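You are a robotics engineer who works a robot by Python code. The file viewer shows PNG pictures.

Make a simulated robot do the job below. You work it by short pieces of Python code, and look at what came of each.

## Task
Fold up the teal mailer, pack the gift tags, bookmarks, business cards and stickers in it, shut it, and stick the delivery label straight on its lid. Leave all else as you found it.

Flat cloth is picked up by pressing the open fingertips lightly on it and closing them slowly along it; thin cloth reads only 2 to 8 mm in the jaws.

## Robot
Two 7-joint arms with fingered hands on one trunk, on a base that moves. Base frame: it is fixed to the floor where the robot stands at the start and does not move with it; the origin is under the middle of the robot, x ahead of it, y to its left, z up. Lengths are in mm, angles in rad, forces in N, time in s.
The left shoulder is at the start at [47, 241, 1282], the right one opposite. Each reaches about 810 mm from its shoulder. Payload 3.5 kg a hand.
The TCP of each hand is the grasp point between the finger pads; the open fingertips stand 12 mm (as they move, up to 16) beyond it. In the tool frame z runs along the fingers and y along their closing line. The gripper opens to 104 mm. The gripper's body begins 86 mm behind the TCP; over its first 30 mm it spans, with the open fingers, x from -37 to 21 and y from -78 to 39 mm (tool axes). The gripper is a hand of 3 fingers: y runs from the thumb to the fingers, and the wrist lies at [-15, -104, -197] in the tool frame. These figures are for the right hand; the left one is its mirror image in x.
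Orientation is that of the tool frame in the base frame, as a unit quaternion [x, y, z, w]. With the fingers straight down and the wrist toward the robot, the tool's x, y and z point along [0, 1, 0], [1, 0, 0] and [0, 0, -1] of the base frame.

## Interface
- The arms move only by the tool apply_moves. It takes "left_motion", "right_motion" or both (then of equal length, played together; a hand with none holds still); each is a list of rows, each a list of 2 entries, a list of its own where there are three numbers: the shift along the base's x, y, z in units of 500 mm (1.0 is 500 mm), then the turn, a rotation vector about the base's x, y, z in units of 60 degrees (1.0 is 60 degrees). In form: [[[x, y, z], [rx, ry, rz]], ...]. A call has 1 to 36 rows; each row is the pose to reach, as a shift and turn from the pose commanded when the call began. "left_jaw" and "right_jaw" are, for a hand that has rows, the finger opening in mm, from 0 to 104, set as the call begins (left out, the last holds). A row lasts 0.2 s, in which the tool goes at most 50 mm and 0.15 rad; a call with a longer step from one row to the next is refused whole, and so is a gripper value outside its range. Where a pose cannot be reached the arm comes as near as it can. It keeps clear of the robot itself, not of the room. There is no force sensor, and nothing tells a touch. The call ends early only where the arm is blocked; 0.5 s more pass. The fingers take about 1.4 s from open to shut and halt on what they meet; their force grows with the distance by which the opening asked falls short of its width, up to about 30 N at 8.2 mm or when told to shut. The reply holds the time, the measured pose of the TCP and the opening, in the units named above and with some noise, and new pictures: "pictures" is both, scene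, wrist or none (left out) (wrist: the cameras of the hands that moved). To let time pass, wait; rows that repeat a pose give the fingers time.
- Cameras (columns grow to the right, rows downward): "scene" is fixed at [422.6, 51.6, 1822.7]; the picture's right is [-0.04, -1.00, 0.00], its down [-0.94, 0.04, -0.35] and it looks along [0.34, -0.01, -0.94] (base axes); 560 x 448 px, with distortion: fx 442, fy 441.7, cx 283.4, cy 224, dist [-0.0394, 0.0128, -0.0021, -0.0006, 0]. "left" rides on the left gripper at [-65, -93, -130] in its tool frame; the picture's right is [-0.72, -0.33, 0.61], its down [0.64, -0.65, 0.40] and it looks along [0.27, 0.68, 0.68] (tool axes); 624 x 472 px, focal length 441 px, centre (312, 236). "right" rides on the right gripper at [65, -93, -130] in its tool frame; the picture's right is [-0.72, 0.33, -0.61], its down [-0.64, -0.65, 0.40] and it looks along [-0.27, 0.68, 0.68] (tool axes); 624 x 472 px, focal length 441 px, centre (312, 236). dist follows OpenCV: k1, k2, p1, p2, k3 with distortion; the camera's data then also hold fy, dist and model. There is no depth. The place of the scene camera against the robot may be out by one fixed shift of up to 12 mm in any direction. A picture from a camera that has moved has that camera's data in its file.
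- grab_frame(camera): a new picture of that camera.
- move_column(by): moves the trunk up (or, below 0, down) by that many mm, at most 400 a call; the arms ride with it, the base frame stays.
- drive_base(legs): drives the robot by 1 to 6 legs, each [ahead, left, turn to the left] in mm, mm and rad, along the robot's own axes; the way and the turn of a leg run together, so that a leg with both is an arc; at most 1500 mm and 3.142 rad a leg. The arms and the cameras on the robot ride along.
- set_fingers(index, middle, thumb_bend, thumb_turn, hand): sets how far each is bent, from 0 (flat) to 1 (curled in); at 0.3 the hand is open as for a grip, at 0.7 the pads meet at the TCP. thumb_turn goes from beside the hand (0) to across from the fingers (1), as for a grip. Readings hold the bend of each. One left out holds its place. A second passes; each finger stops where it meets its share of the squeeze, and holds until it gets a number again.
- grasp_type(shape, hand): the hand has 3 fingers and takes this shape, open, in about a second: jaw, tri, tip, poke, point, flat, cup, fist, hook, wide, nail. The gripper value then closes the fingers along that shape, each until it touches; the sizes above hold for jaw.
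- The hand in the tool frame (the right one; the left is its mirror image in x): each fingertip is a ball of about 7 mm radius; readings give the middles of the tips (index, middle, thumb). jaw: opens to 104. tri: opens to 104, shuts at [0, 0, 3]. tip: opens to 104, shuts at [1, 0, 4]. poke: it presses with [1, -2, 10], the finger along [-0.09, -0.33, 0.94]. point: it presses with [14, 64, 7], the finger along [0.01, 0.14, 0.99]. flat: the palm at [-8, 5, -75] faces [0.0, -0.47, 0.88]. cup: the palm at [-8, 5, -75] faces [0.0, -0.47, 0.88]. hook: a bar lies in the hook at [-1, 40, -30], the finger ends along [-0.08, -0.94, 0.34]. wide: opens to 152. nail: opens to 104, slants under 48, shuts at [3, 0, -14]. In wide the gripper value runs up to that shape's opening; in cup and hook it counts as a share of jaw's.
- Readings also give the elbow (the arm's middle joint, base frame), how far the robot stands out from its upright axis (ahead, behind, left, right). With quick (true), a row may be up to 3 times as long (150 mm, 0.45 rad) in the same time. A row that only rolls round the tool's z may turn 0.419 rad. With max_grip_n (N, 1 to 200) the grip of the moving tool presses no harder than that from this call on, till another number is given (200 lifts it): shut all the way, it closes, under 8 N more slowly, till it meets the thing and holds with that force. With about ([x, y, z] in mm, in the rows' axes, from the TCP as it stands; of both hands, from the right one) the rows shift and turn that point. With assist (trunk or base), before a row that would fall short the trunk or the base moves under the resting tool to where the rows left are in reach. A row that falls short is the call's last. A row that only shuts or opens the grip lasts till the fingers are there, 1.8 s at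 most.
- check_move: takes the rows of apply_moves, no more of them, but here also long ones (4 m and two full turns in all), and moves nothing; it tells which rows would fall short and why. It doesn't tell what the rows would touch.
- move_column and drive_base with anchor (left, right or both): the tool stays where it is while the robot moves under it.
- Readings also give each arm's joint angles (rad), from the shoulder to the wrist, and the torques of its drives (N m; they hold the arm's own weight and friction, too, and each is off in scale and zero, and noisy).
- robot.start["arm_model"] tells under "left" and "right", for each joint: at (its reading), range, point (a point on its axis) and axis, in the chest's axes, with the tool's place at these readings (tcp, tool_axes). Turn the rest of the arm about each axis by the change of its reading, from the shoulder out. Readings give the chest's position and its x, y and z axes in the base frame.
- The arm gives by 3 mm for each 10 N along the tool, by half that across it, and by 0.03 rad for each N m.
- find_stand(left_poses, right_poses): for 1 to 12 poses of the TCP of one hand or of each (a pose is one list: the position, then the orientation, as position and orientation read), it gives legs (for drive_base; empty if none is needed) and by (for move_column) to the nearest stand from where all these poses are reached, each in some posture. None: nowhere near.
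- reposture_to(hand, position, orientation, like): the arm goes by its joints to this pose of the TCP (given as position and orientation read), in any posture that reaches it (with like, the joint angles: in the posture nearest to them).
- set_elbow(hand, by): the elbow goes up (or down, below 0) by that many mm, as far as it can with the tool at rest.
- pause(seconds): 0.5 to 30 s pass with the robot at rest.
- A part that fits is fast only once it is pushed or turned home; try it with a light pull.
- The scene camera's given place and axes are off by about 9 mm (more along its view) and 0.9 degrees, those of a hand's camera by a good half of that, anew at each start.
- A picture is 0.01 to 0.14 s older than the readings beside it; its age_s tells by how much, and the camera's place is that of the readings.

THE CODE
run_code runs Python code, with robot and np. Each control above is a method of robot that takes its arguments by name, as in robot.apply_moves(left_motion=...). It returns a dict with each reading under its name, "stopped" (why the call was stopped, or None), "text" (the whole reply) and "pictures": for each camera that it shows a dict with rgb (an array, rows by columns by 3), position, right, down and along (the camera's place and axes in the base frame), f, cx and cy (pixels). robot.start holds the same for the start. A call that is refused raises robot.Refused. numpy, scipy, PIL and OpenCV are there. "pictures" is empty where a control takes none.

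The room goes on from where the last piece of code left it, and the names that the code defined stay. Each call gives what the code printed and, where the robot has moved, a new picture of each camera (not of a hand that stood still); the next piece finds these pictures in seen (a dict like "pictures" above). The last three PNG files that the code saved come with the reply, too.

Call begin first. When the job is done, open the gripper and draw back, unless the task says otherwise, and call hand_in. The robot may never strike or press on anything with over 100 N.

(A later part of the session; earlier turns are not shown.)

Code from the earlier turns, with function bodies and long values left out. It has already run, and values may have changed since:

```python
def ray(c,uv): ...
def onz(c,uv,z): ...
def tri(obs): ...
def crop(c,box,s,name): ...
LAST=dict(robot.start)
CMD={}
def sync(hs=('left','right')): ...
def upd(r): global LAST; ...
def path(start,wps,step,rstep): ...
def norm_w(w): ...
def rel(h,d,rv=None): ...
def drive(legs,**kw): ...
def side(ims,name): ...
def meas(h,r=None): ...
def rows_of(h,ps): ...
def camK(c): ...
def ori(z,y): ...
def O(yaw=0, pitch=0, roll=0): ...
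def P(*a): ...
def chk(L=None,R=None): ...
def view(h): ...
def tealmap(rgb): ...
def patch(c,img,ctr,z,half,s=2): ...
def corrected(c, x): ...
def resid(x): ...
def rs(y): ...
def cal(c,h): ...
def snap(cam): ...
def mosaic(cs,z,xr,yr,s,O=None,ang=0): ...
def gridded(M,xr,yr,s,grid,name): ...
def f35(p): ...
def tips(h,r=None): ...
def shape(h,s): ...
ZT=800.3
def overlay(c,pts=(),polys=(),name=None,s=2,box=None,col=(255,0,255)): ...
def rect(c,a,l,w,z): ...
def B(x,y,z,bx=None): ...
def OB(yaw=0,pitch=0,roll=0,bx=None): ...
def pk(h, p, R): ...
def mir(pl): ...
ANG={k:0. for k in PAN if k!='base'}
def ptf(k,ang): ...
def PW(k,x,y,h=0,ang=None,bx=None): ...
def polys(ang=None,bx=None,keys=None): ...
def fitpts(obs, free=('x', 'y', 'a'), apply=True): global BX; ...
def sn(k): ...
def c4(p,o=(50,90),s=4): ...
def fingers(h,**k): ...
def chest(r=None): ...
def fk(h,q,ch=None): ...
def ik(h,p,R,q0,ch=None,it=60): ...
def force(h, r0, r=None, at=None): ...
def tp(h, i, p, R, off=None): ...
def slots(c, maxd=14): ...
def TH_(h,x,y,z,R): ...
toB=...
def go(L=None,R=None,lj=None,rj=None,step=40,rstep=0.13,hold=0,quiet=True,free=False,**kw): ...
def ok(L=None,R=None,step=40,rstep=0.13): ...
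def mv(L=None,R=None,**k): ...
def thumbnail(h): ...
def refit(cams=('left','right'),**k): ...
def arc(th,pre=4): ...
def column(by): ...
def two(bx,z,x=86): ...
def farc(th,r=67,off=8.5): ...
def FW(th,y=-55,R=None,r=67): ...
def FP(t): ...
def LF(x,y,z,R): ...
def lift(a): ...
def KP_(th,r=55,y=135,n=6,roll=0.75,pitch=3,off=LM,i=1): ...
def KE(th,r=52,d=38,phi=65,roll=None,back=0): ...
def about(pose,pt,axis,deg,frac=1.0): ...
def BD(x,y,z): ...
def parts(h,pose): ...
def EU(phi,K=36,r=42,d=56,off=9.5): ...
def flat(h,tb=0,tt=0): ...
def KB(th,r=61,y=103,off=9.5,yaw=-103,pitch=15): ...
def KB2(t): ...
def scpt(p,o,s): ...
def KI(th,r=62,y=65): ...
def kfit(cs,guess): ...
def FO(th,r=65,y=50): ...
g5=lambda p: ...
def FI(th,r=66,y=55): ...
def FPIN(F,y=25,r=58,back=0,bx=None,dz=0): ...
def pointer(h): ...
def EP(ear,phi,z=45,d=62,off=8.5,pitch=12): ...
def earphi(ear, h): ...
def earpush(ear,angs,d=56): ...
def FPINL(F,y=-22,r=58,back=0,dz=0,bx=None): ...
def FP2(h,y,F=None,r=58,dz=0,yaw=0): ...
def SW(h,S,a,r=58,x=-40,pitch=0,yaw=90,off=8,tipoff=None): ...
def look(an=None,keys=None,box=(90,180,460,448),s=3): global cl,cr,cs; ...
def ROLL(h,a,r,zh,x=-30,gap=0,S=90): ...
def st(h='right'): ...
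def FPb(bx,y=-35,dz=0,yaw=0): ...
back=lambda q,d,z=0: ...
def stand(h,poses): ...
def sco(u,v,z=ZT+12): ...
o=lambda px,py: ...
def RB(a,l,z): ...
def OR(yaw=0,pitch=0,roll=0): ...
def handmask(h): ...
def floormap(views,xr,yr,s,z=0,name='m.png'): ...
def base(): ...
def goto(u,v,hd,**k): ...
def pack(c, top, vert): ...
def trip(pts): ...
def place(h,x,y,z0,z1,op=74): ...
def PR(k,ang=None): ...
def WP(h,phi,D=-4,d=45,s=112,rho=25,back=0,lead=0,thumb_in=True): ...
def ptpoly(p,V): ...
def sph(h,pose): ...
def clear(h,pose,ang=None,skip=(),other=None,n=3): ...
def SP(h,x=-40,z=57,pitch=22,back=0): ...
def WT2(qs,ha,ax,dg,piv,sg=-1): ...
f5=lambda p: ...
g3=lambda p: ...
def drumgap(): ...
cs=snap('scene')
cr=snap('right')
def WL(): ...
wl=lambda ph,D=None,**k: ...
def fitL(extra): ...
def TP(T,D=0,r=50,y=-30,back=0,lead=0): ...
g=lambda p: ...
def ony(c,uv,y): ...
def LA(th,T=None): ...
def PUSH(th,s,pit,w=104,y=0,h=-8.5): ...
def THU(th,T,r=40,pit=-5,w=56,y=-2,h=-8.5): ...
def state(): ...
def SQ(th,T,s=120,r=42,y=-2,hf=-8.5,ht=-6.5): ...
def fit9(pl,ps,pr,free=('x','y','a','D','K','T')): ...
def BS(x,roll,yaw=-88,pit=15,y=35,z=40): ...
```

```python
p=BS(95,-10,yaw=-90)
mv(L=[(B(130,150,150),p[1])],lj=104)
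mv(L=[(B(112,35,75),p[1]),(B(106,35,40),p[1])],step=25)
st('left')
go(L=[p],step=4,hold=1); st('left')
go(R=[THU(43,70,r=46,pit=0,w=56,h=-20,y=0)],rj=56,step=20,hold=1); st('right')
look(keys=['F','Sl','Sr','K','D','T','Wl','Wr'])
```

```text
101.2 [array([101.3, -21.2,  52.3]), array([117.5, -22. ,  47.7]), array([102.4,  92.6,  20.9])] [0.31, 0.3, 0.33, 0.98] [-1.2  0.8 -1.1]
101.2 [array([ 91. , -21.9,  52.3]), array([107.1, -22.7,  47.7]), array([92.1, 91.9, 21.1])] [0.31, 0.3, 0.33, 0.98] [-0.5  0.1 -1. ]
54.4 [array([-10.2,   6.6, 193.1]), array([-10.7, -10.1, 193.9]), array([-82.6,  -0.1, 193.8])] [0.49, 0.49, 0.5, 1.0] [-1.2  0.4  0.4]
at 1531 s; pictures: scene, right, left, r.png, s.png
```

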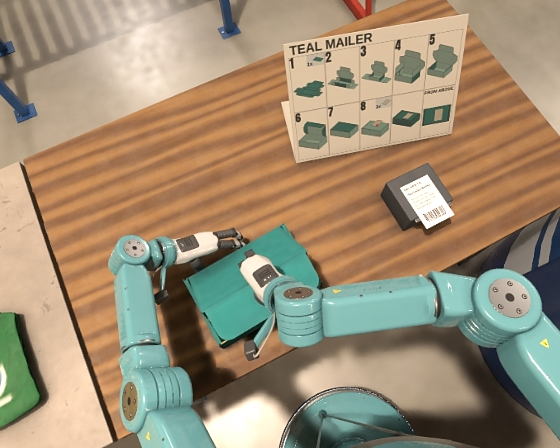

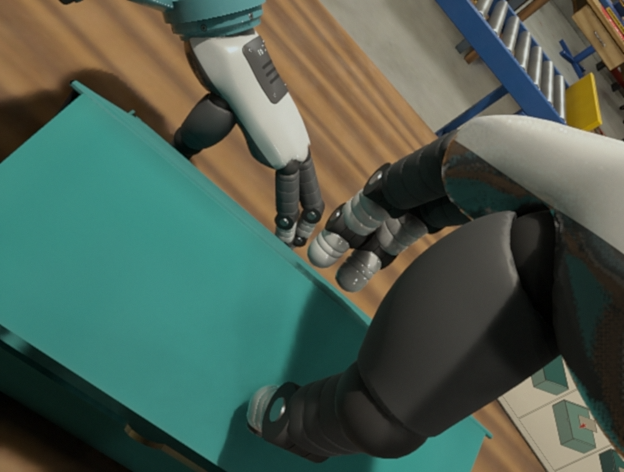

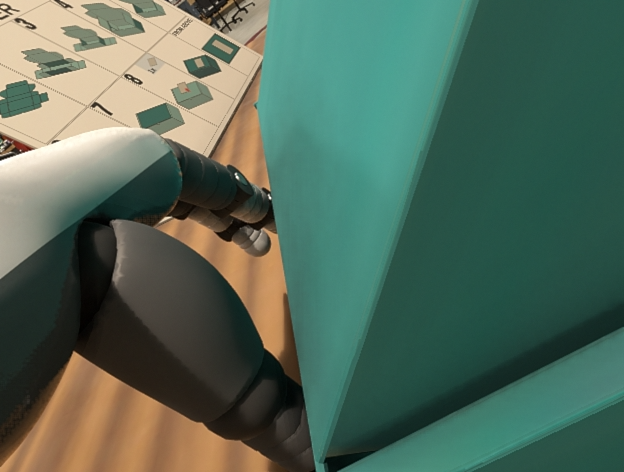

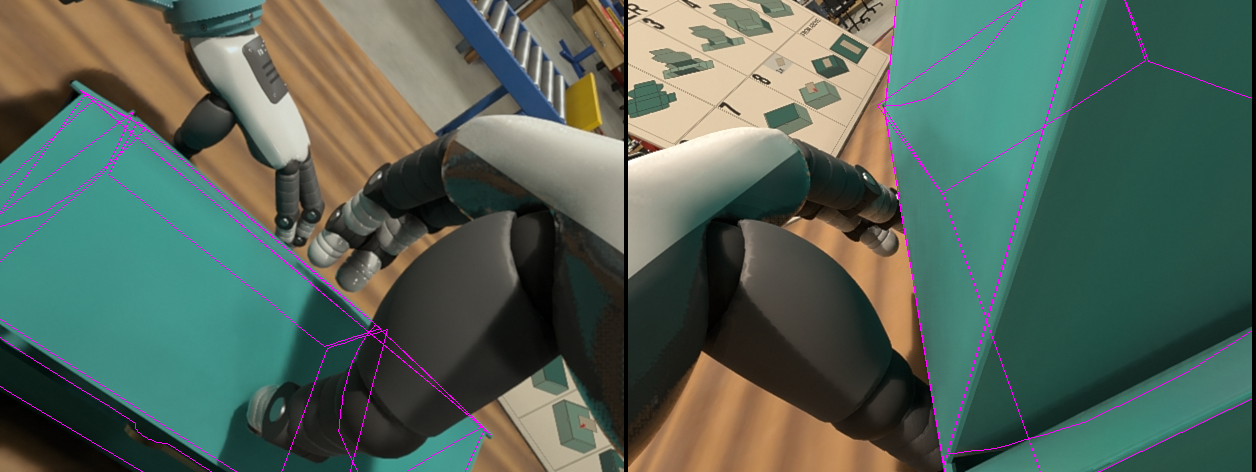

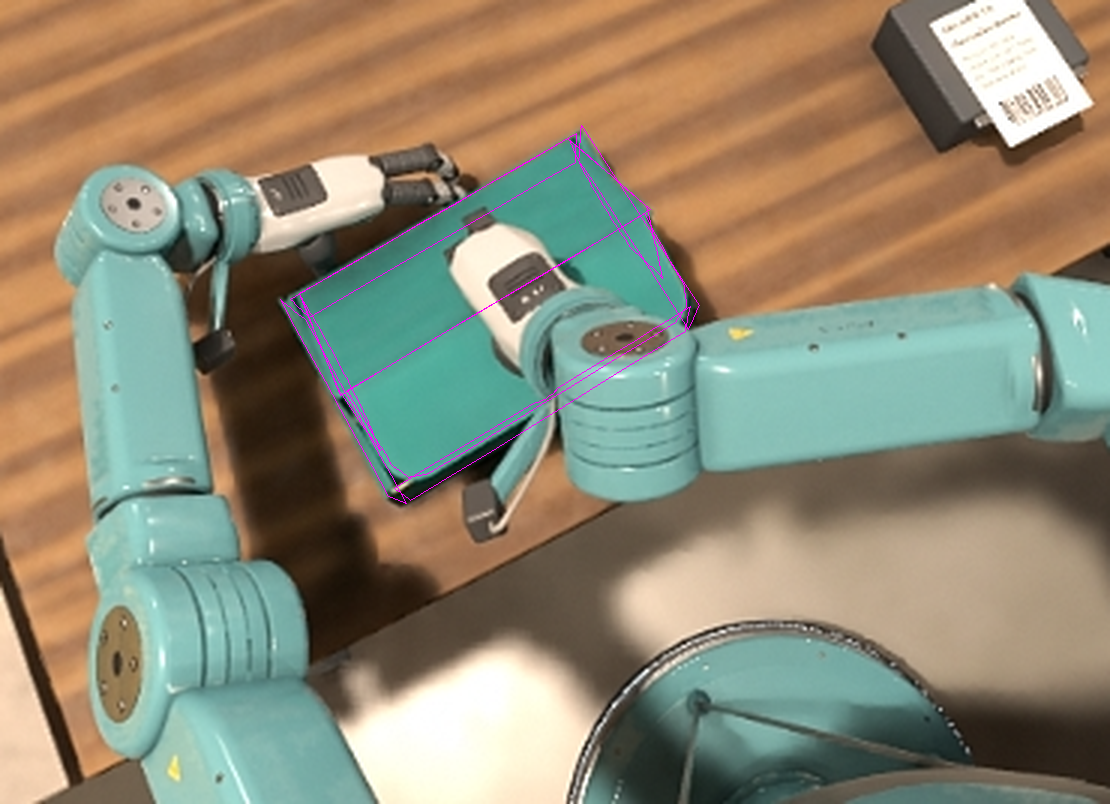

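```python
from scipy.optimize import brentq
def SQW(th,T,r=44,w=48,y=0,ht=-5.5,hf=-9.5):
    an=LA(th,T); Tc=PW('T',317+r,y,ht,an)
    def pose(pit):
        R=OB(0,pit); return (Tc-R.apply([0,-(7.5+w/2),3]),R)
    def f(pit):
        p,R=pose(pit); q=PR('D',an).T@(p+R.apply([0,7+w/2,3])-PW('D',158,0,0,an)); return q[2]-hf
    pit=brentq(f,-30,70); return pose(pit),pit
go(rj=48,hold=2)
seq=[(43,70,-9,-14),(45,80,-6,-13),(47,90,-5.5,-12),(49,100,-5,-10),(50,110,-5,-9)]
W=[]
for th,T,ht,hf in seq:
    p,pit=SQW(th,T,ht=ht,hf=hf); W.append(p); print(th,T,round(pit,1),toB(p[0]).round(0),clear('right',p,LA(th,T),other=CMD['left'],n=2))
go(R=W,step=4,rstep=0.04,hold=2); st('right'); st('left')
ANG.update(LA(50,110))
look(keys=['F','Sl','Sr','K','D','T','Wl','Wr'])
```

```text
43 70 9.8 [-43.  -0. 193.] [(26, 'thm', 'T'), (32, 'kn', 'D')]
45 80 17.2 [-44.  -0. 181.] [(22, 'thm', 'T'), (26, 'kn', 'D')]
47 90 20.6 [-43.  -0. 171.] [(19, 'thm', 'T'), (21, 'kn', 'D')]
49 100 19.1 [-39.   0. 159.] [(13, 'thm', 'T'), (15, 'kn', 'D')]
50 110 16.4 [-33.   0. 151.] [(7, 'thm', 'T'), (13, 'thm', 'D')]
48.3 [array([ -4.3,   6.3, 156.8]), array([ -4.4, -10.5, 157.6]), array([-66.1,  -0.4, 140.2])] [0.51, 0.51, 0.5, 1.0] [-1.8 -0.   1.1]
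94.0 [array([ 89.8, -11.8,  47.8]), array([107. , -21.7,  48.6]), array([91.9, 93.6, 23.5])] [0.38, 0.3, 0.34, 0.98] [-0.9  1.1 -0.2]
at 1537 s; pictures: scene, right, left, r.png, s.png
```

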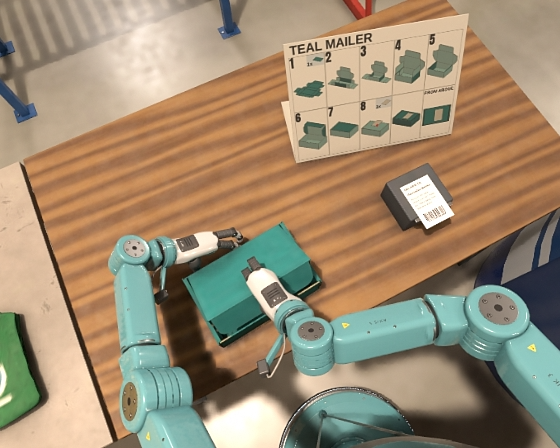

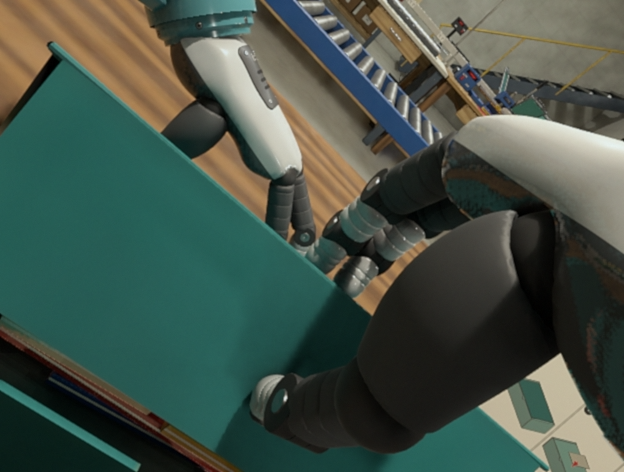

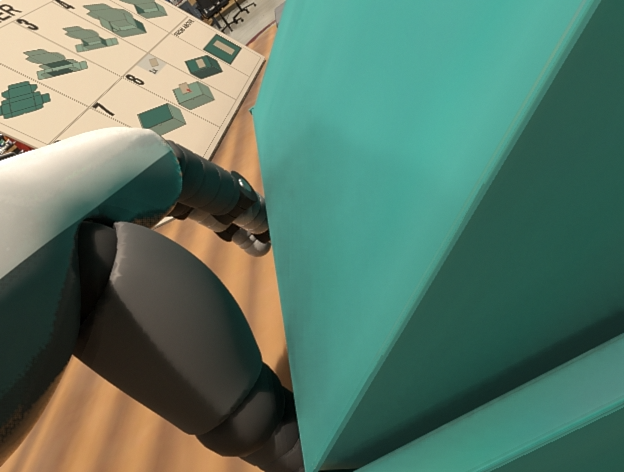

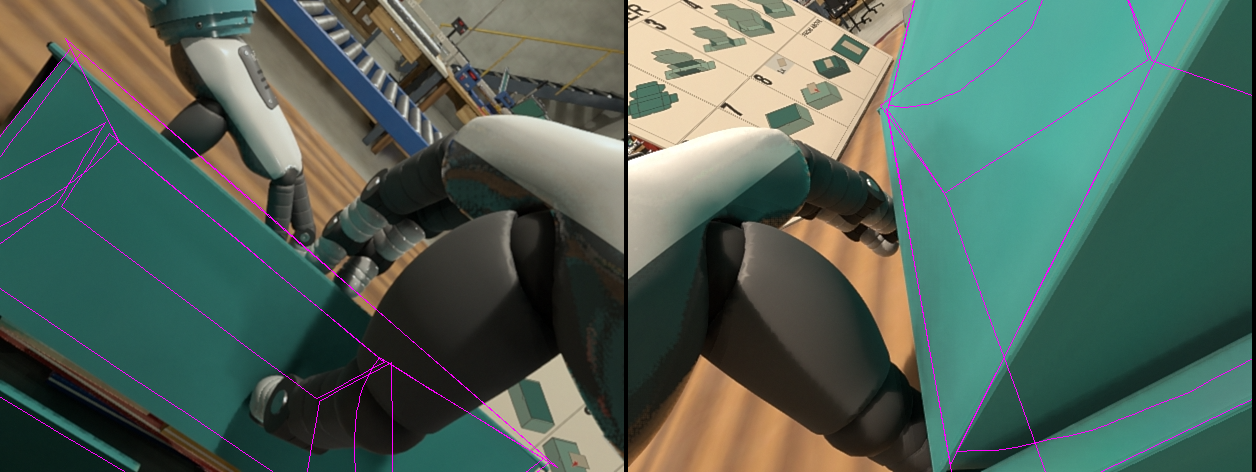

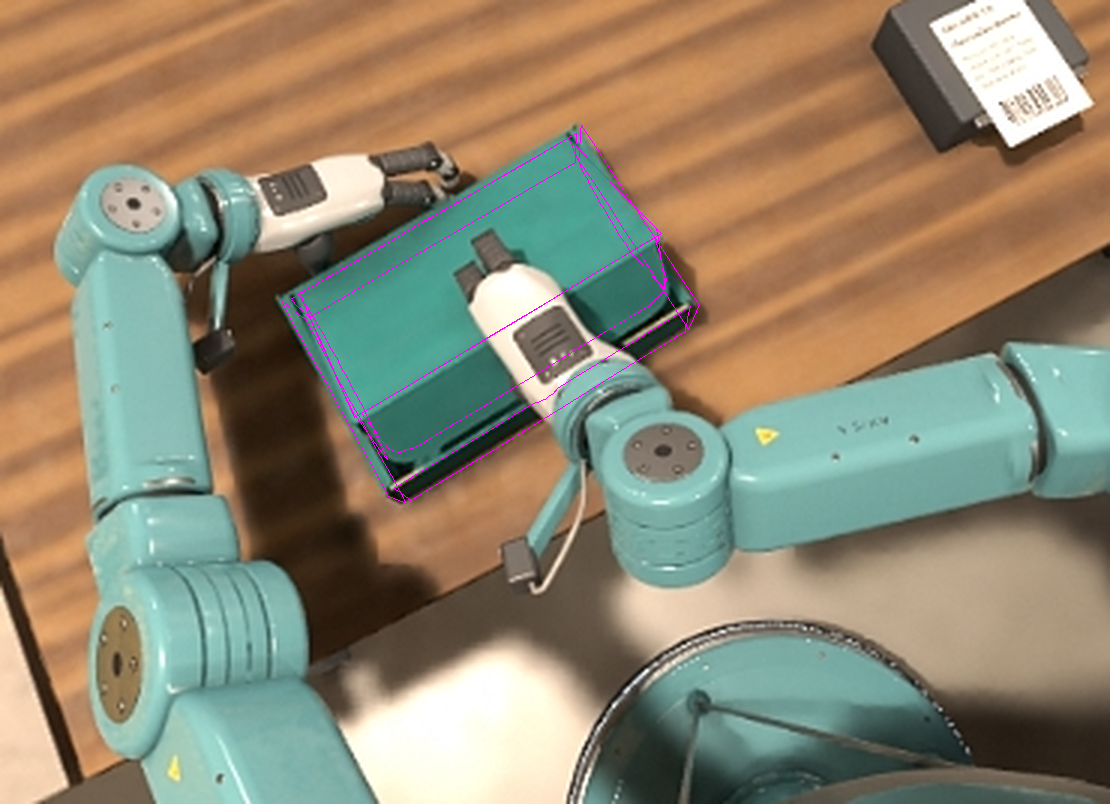

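```python
crop(cs,(170,210,335,360),6,'a.png')
crop(cr,(0,280,300,472),3,'b.png')
```

```text
at 1537 s; pictures: a.png, b.png
```

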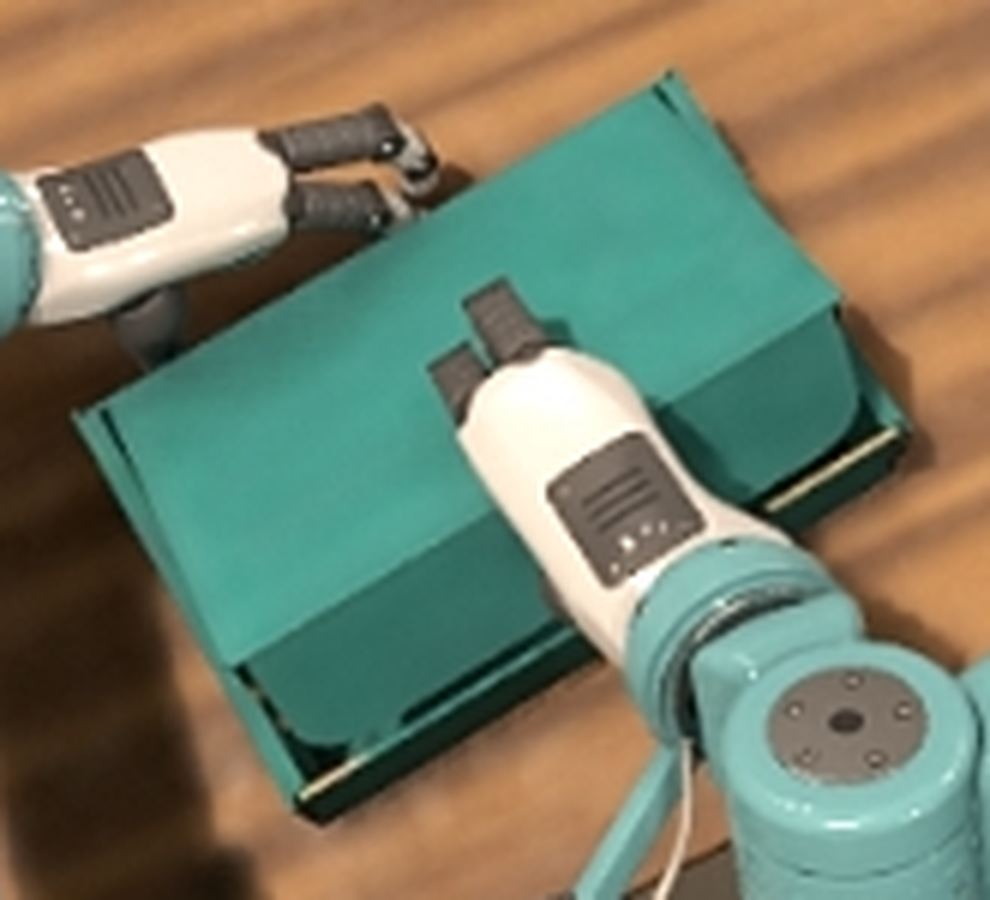

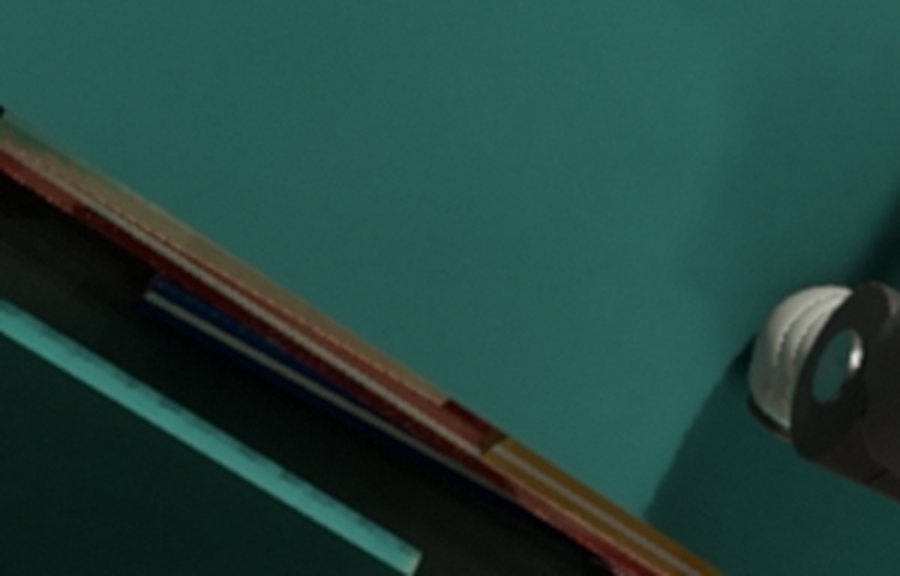

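```python
def xz(obs):
    A=[];b=[]
    for c,uv in obs:
        p,v=ray(c,uv); pb=toB(p); vb=toB(p+v)-pb; n=P(-vb[2],vb[0]); n/=np.linalg.norm(n); A.append(n); b.append(n@pb[[0,2]])
    A=np.array(A);b=np.array(b); X=np.linalg.lstsq(A,b,rcond=None)[0]; return X.round(1),(A@X-b).round(1)
S6=lambda p:(cs,scpt(p,(170,210),6)); R3=lambda p:(cr,scpt(p,(0,280),3))
print('tip',xz([S6((400,712)),S6((540,630)),S6((800,475)),R3((0,108)),R3((445,400)),R3((720,572))]))
print('wall',xz([S6((305,797)),S6((770,508)),S6((895,432)),R3((0,316)),R3((415,563))]))
print('crease',xz([S6((230,667)),S6((840,297)),(cr,(50,43)),(cr,(365,311))]))
print('hinge',[toB(onz(*S6(p),ZT+79)).round(1) for p in [(110,407),(655,88),(73,413),(672,70)]])
print('wall z79',[toB(onz(*S6(p),ZT+79)).round(1) for p in [(305,797),(895,432)]],[toB(onz(*R3(p),ZT+79)).round(1) for p in [(0,316),(415,563)]])
print(toB(cs['position']) if 'position' in cs else cs.keys(), parts('right',CMD['right']))
```

```text
tip (array([-77.4, 114.2]), array([-1.1, -0.1,  1.2,  0.1,  0.3, -0.3]))
wall (array([-79. ,  85.2]), array([ 0.7, -0.5, -0.2,  0.2, -0.2]))
crease (array([-45.5, 176.9]), array([ 0.4, -0.4,  0.3, -0.3]))
hinge [array([ 80. , 117.4,  79. ]), array([  81.3, -116.3,   79. ]), array([ 85.1, 130. ,  79. ]), array([  84.1, -125.6,   79. ])]
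wall z79 [array([-78.8, 123.8,  79. ]), array([ -77.9, -121.1,   79. ])] [array([-76.1,  69.1,  79. ]), array([-75.7,  12.7,  79. ])]
[-192.19  224.66 1023.94] {'cam': array([-159.,   65.,  250.]), 'wrist': array([-189.,  -15.,  311.]), 'tcp': array([-33.,   0., 151.])}
at 1537 s; pictures: none, as the robot has not moved
```

```python
BX=np.array([*B(2.3,1,0)[:2],4.4]); ANG['K']=92.5
p,pit=SQW(52.2,101,r=42,ht=-2.5,hf=-9.3,y=-1); print(toB(p[0]).round(1),pit,toB(CMD['right'][0]).round(1))
d0=CMD['right'][0]-p[0]; print(d0)
W=[]
for th,T in [(54,104),(56,107),(58,110)]:
    p,pit=SQW(th,T,r=42,ht=-2.5,hf=-9.3,y=-1); p=(p[0]+d0,p[1]); W.append(p); print(th,T,round(pit,1),toB(p[0]).round(0))
go(R=W,step=3,rstep=0.03,hold=2); st('right'); st('left')
ANG.update(LA(58,110))
look(keys=['F','Sl','Sr','K','D','T','Wl','Wr'])
crop(cs,(170,210,335,360),6,'a.png')
```

```text
[-38.8  -1.  150. ] 16.894867917188257 [-35.8  -1.  151.3]
[3.06 0.22 1.22]
54 104 18.1 [-36.  -1. 146.]
56 107 19.4 [-36.  -1. 141.]
58 110 20.6 [-36.  -1. 136.]
48.1 [array([ -6.8,   5.5, 141.6]), array([ -7. , -11.3, 142.4]), array([-66.8,   0.2, 121.5])] [0.51, 0.51, 0.51, 1.0] [-1.6  0.5 -0.6]
88.9 [array([ 88.6, -14.8,  47.8]), array([105.8, -24.8,  48.6]), array([89.7, 85.9, 24.6])] [0.37, 0.3, 0.38, 0.98] [ 0.6 -0.9 -0.1]
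at 1542 s; pictures: scene, right, left, r.png, s.png, a.png
```

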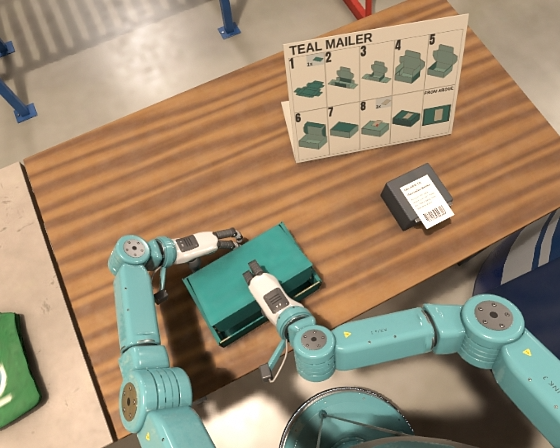

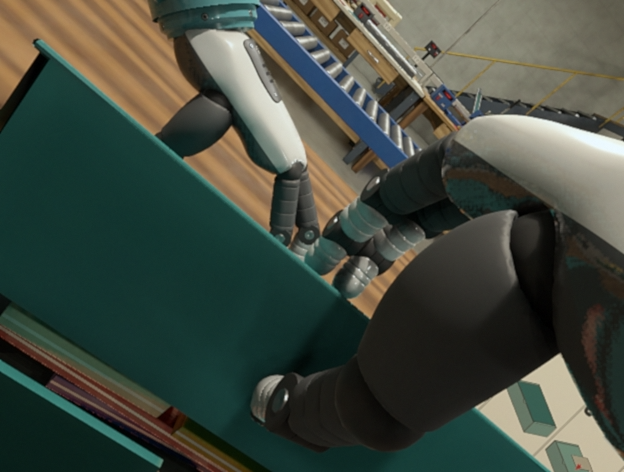

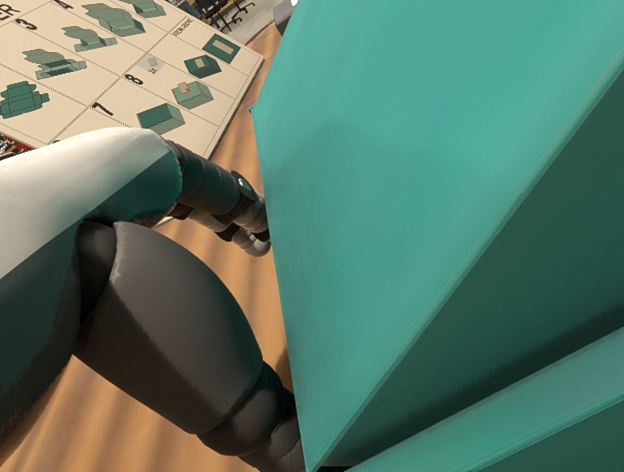

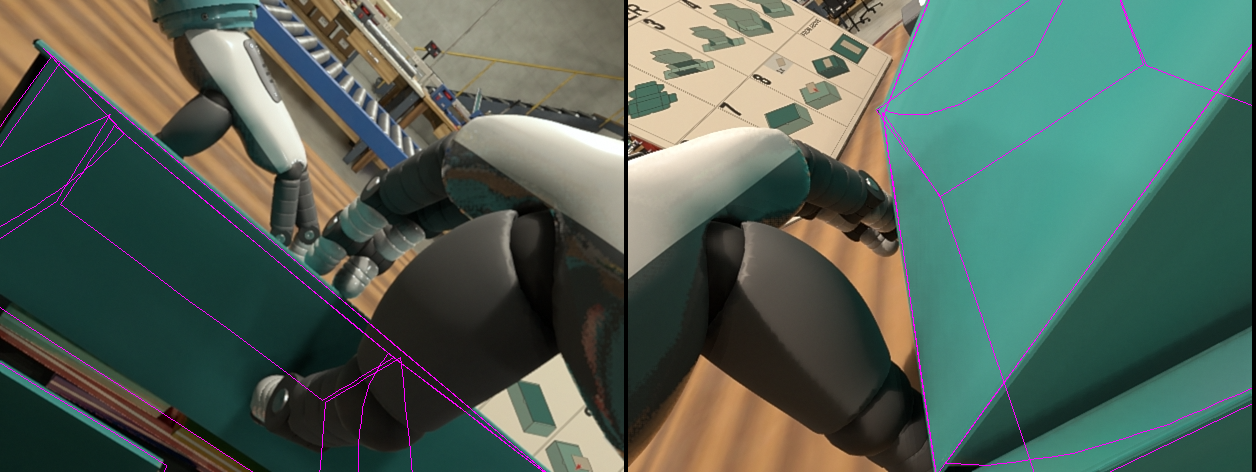

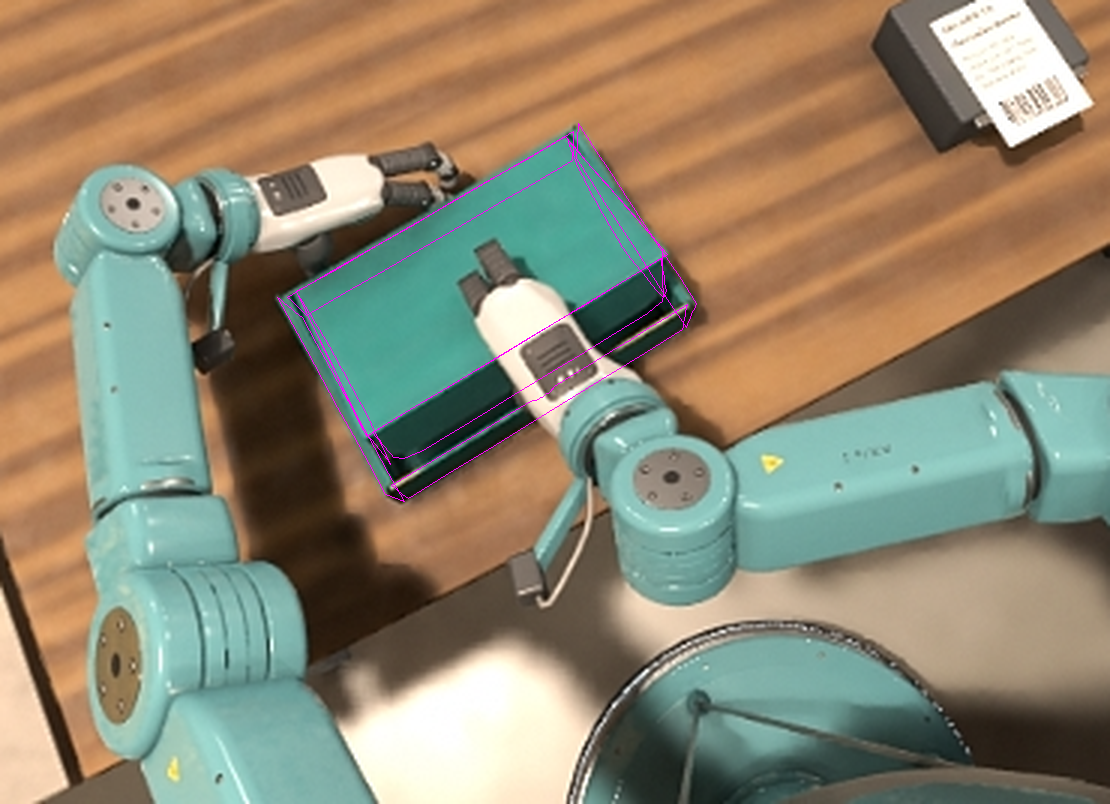

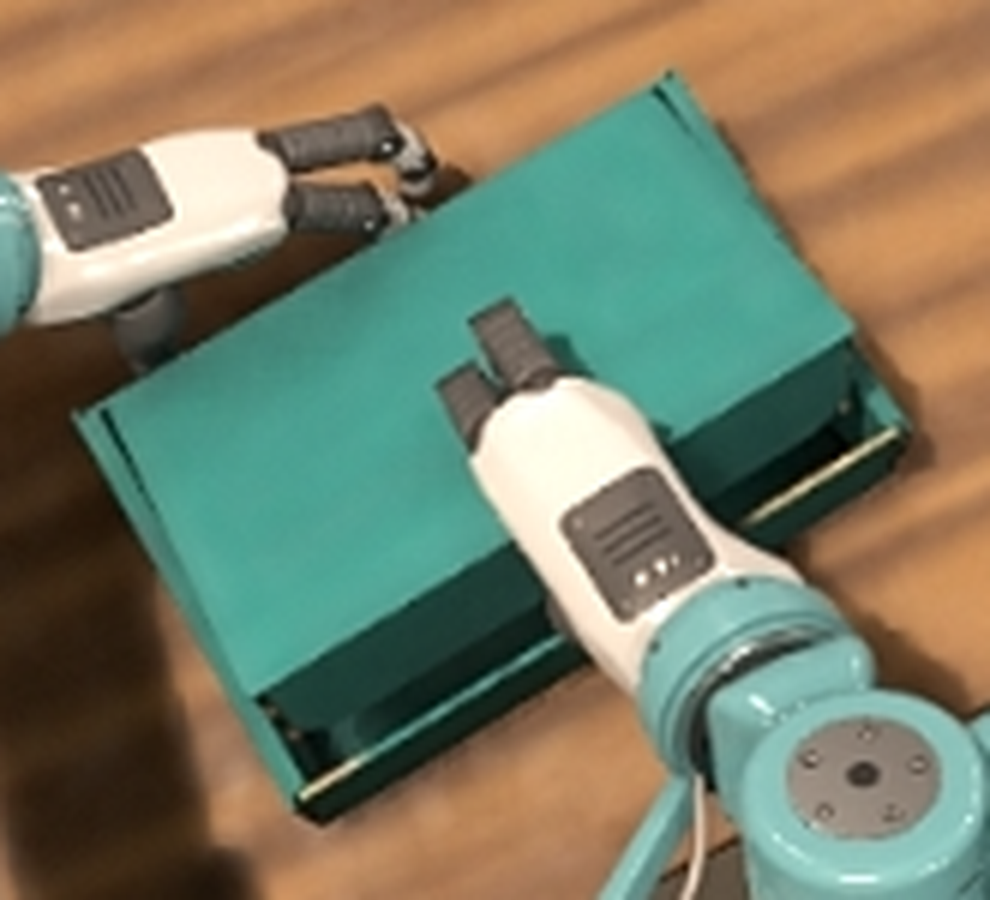

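```python
W=[]
for th,T in [(61,109),(64,108),(68,107)]:
    p,pit=SQW(th,T,r=42,ht=-2.5,hf=-9.3,y=-1); p=(p[0]+d0,p[1]); W.append(p); print(th,T,round(pit,1),toB(p[0]).round(0),toB(PW('T',390,0,0,LA(th,T))).round(0))
go(R=W,step=3,rstep=0.03,hold=2); st('right'); st('left')
ANG.update(LA(68,108))
look(keys=['F','Sl','Sr','K','D','T','Wl','Wr'])
crop(cs,(170,210,335,360),6,'a.png')
```

```text
61 109 23.9 [-39.  -1. 130.] [-73.  -0.  82.]
64 108 27.2 [-43.  -1. 124.] [-74.   0.  74.]
68 107 31.4 [-47.  -1. 115.] [-75.  -0.  64.]
48.0 [array([-19. ,   4.4, 128.1]), array([-19.3, -12.4, 128.9]), array([-74.7,  -1.5,  96.2])] [0.51, 0.51, 0.51, 1.0] [-1.2 -0.8  0.7]
88.9 [array([ 89.4, -14.2,  47.7]), array([105.7, -24.9,  48.7]), array([89.8, 87. , 25.1])] [0.38, 0.3, 0.38, 0.98] [ 0.5 -1.   0. ]
at 1547 s; pictures: scene, right, r.png, s.png, a.png
```

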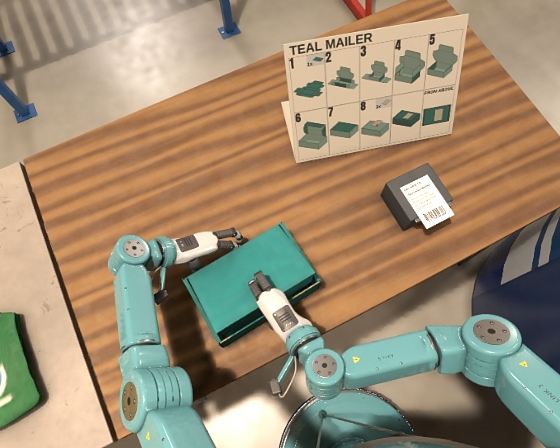

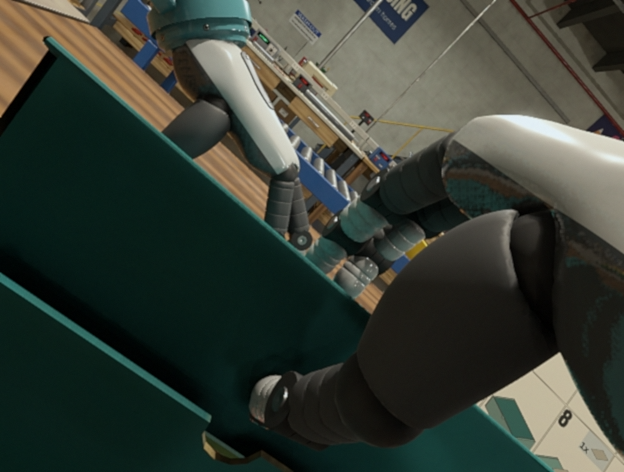

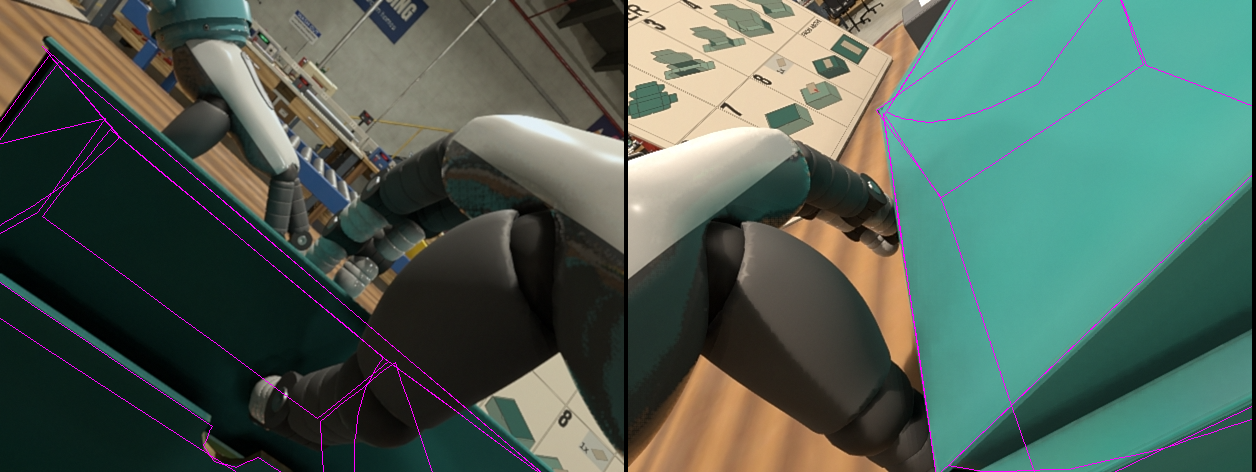

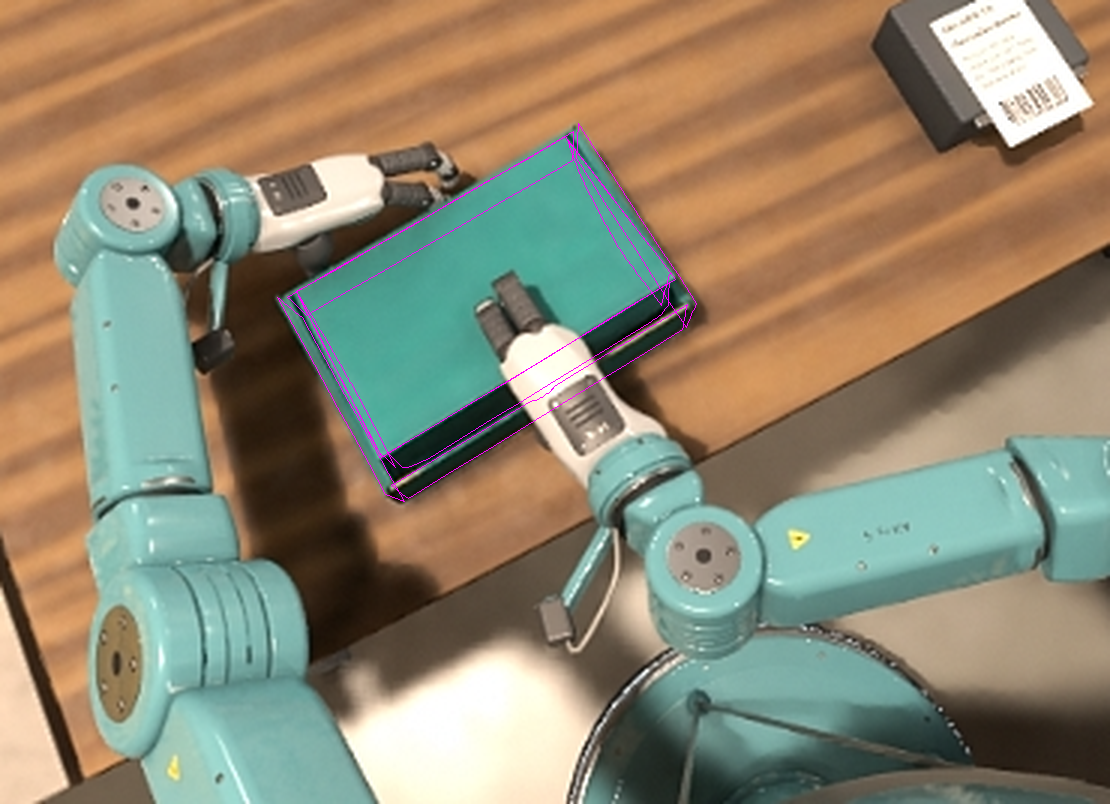

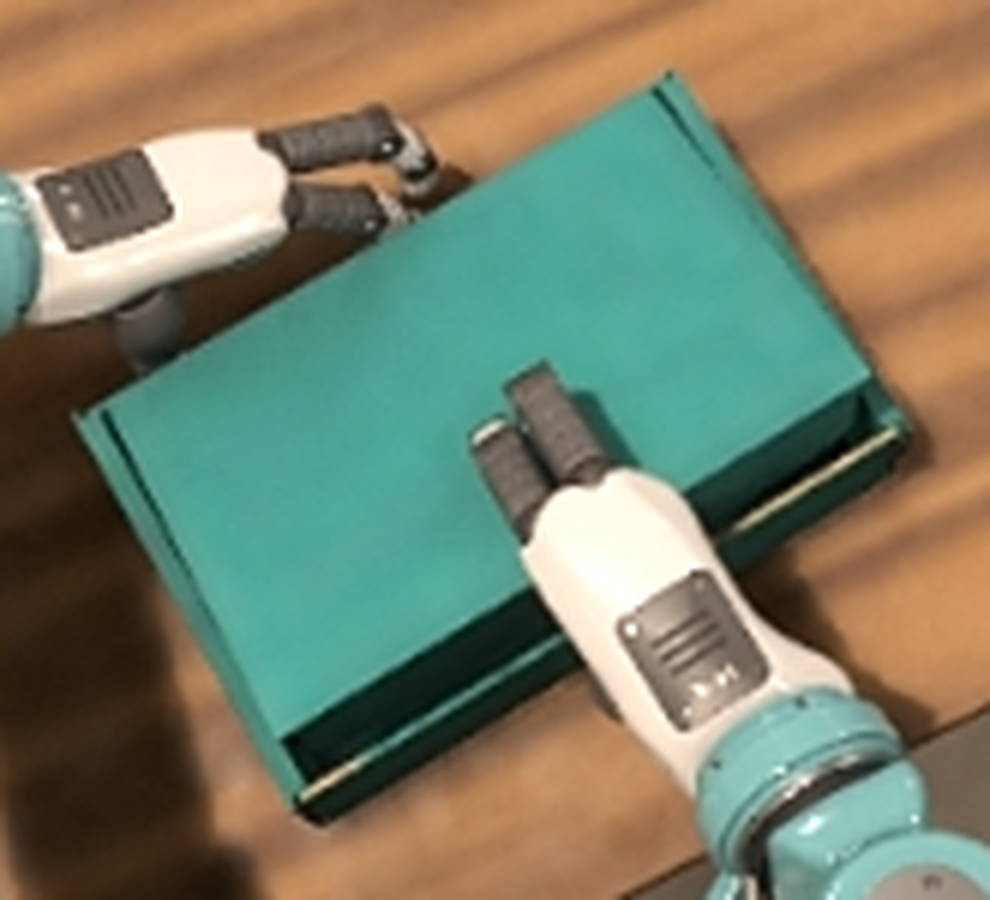

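```python
upd(robot.set_fingers(thumb_bend=0.3,hand='right')); st('right')
ft=np.array(LAST['right_fingertips'],float); Fo=ft[:2].mean(0); print(Fo)
def PRS(th,s,pit,h=-9.3,y=-4):
    Fc=PW('D',158+s,y,h,LA(th)); R=OB(0,pit); return (Fc-R.apply(Fo),R)
an=LA(68); print(PR('D',an).T@(tips('right')[:2].mean(0)-PW('D',158,0,0,an)))
r0=dict(LAST)
go(R=[PRS(70,112,29),PRS(76,112,24),PRS(82,112,20)],step=4,rstep=0.04,hold=2); st('right'); print(force('right',r0).round(1))
ANG.update(LA(82,96))
look(keys=['F','Sl','Sr','K','D','T'])
crop(cs,(170,210,335,360),6,'a.png')
```

```text
75.4 [array([-18.1,   5.5, 127.7]), array([-18.4, -11.3, 128.5]), array([-96.5,  -6.5,  84.2])] [0.51, 0.51, 0.34, 1.0] [-0.4  0.4  0.2]
[-2.4  31.05  4.  ]
[109.06  -2.86 -11.09]
76.1 [array([-30.5,   3.6, 102.5]), array([-29.3, -12.8, 104.1]), array([-116. ,   -7.8,   75. ])] [0.51, 0.5, 0.34, 1.0] [ 0.3 -0.6  1. ]
[ 1.4 -1.3  3.6]
at 1553 s; pictures: scene, right, left, r.png, s.png, a.png
```

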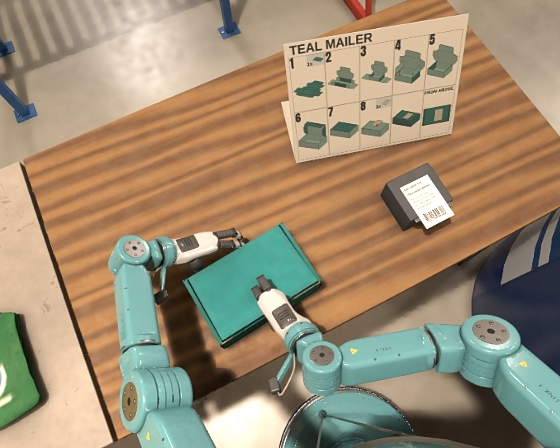

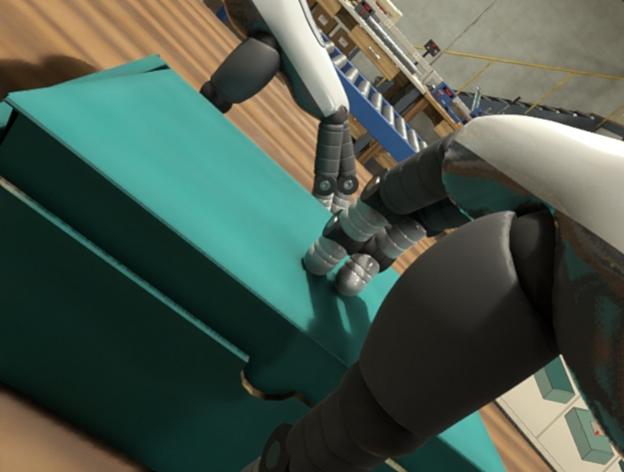

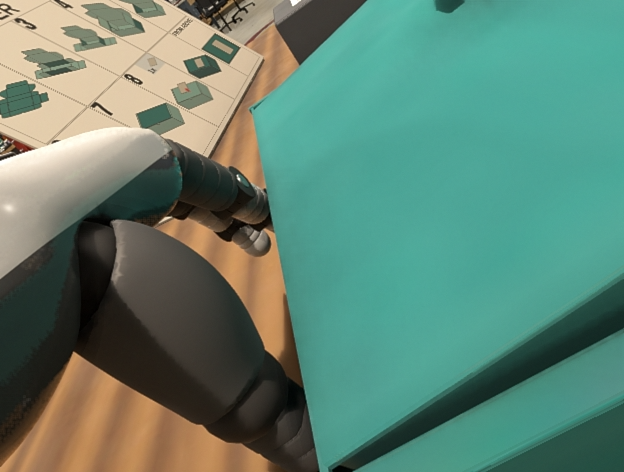

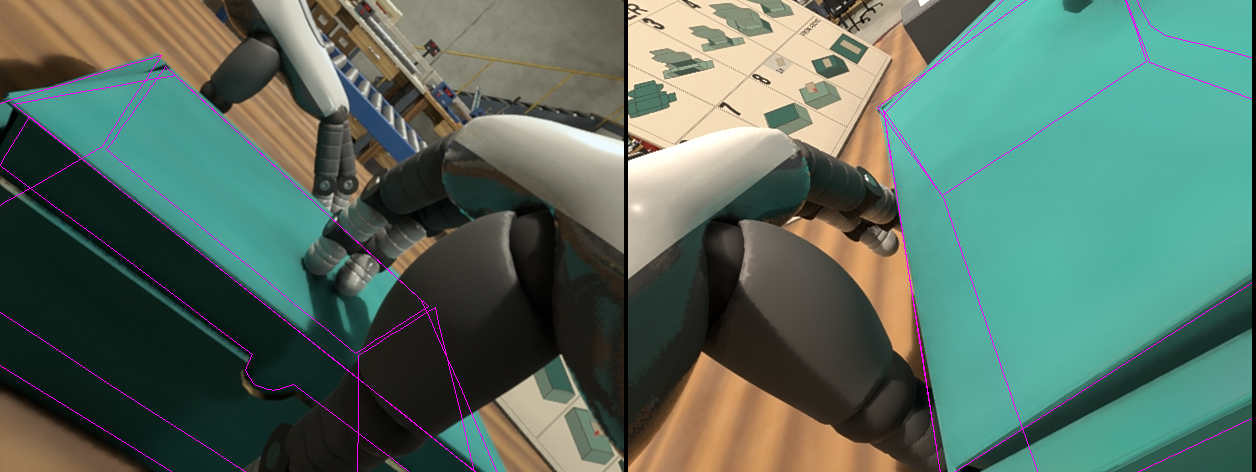

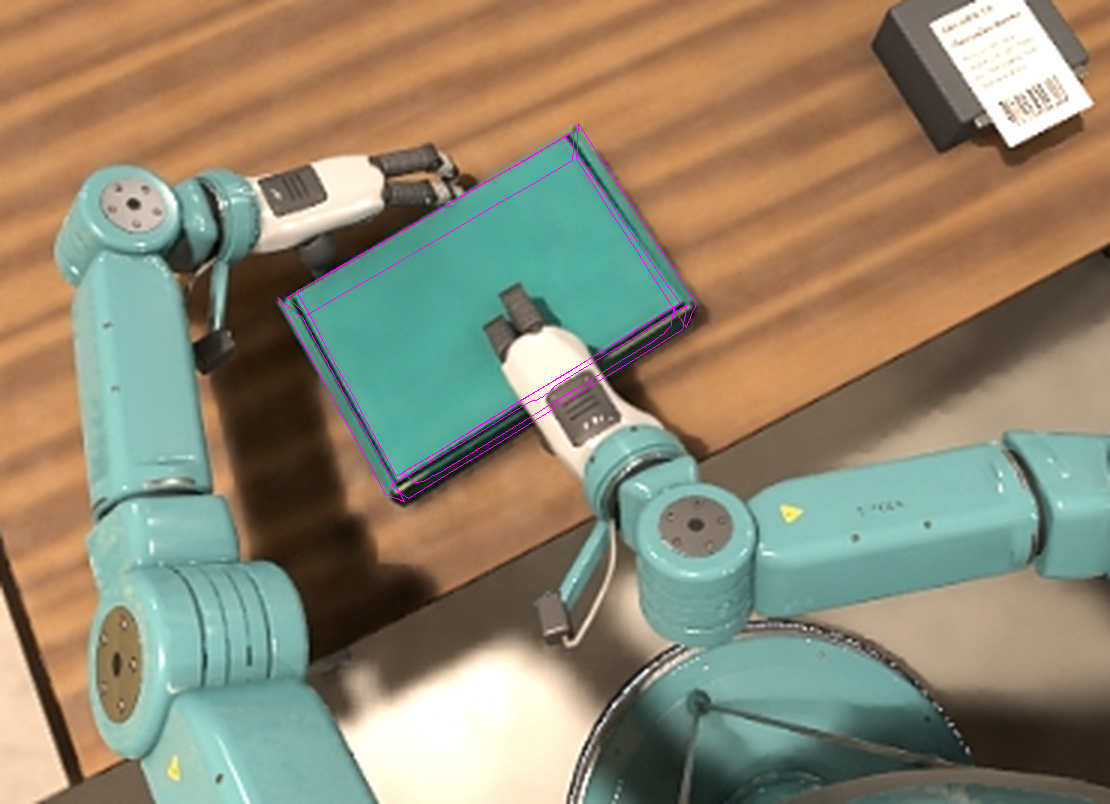

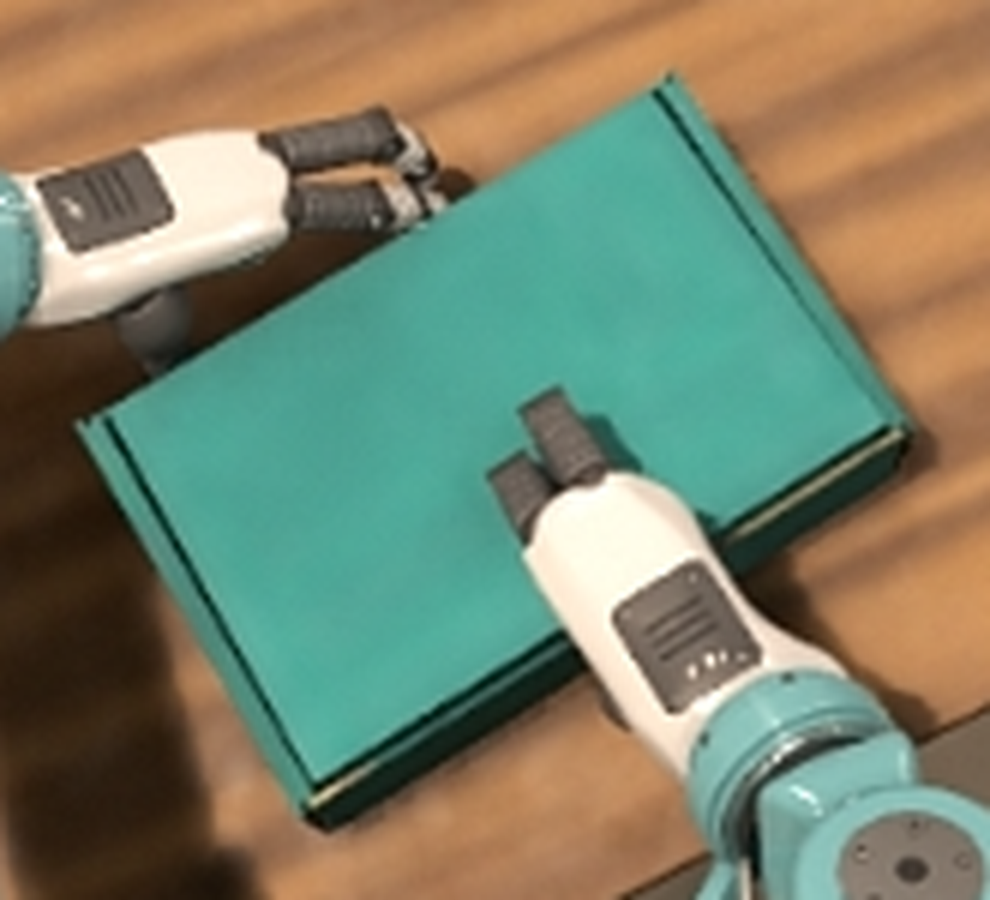

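```python
R_=CMD['left'][1]
mv(L=[(B(115,35,42),R_),(B(125,60,100),R_),(B(120,200,150),R_),(B(-10,260,150),OB(-62,22))],step=30)
r0=dict(LAST)
go(R=[PRS(86,114,18),PRS(90,116,16)],step=3,rstep=0.04,hold=2); st('right'); print(force('right',r0).round(1))
ANG.update(LA(90,90))
look(keys=['F','Sl','Sr','K','D'])
crop(cs,(170,210,335,360),6,'a.png')
```

```text
('left hand would fall short', 'row 1 (row 1: the arm is stretched; short by 6.0 mm and 0.0 rad; another posture of the arm reaches the last pose; with assist the robot looks for a place from which the rows are in reach)')
Traceback (most recent call last):
  File "code226", line 2, in <module>
    mv(L=[(B(115,35,42),R_),(B(125,60,100),R_),(B(120,200,150),R_),(B(-10,260,150),OB(-62,22))],step=30)
    ~~^^^^^^^^^^^^^^^^^^^^^^^^^^^^^^^^^^^^^^^^^^^^^^^^^^^^^^^^^^^^^^^^^^^^^^^^^^^^^^^^^^^^^^^^^^^^^^^^^^
  File "code32", line 42, in mv
    if not ok(L,R): raise RuntimeError('not in reach')
                    ^^^^^^^^^^^^^^^^^^^^^^^^^^^^^^^^^^
RuntimeError: not in reach
at 1555 s; pictures: scene
```

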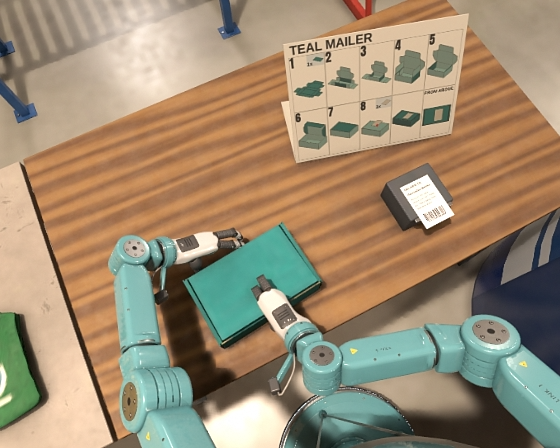

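```python
mv(L=[(B(102,37,48),R_),(B(115,50,125),R_),(B(110,200,160),R_),(B(-10,260,150),OB(-62,22))],step=30)
r0=dict(LAST)
go(R=[PRS(86,114,18),PRS(90,116,16)],step=3,rstep=0.04,hold=2); st('right'); print(force('right',r0).round(1))
ANG.update(LA(90,90))
look(keys=['F','Sl','Sr','K','D'])
crop(cs,(170,210,335,360),6,'a.png')
```

```text
75.7 [array([-38.1,   5.7,  85.6]), array([-37.3, -11.3,  86.6]), array([-125.3,   -5.9,   64.7])] [0.51, 0.51, 0.34, 1.0] [-0.9  1.3 -0.1]
[ 0.1 -0.1 -1. ]
at 1563 s; pictures: scene, right, left, r.png, s.png, a.png
```

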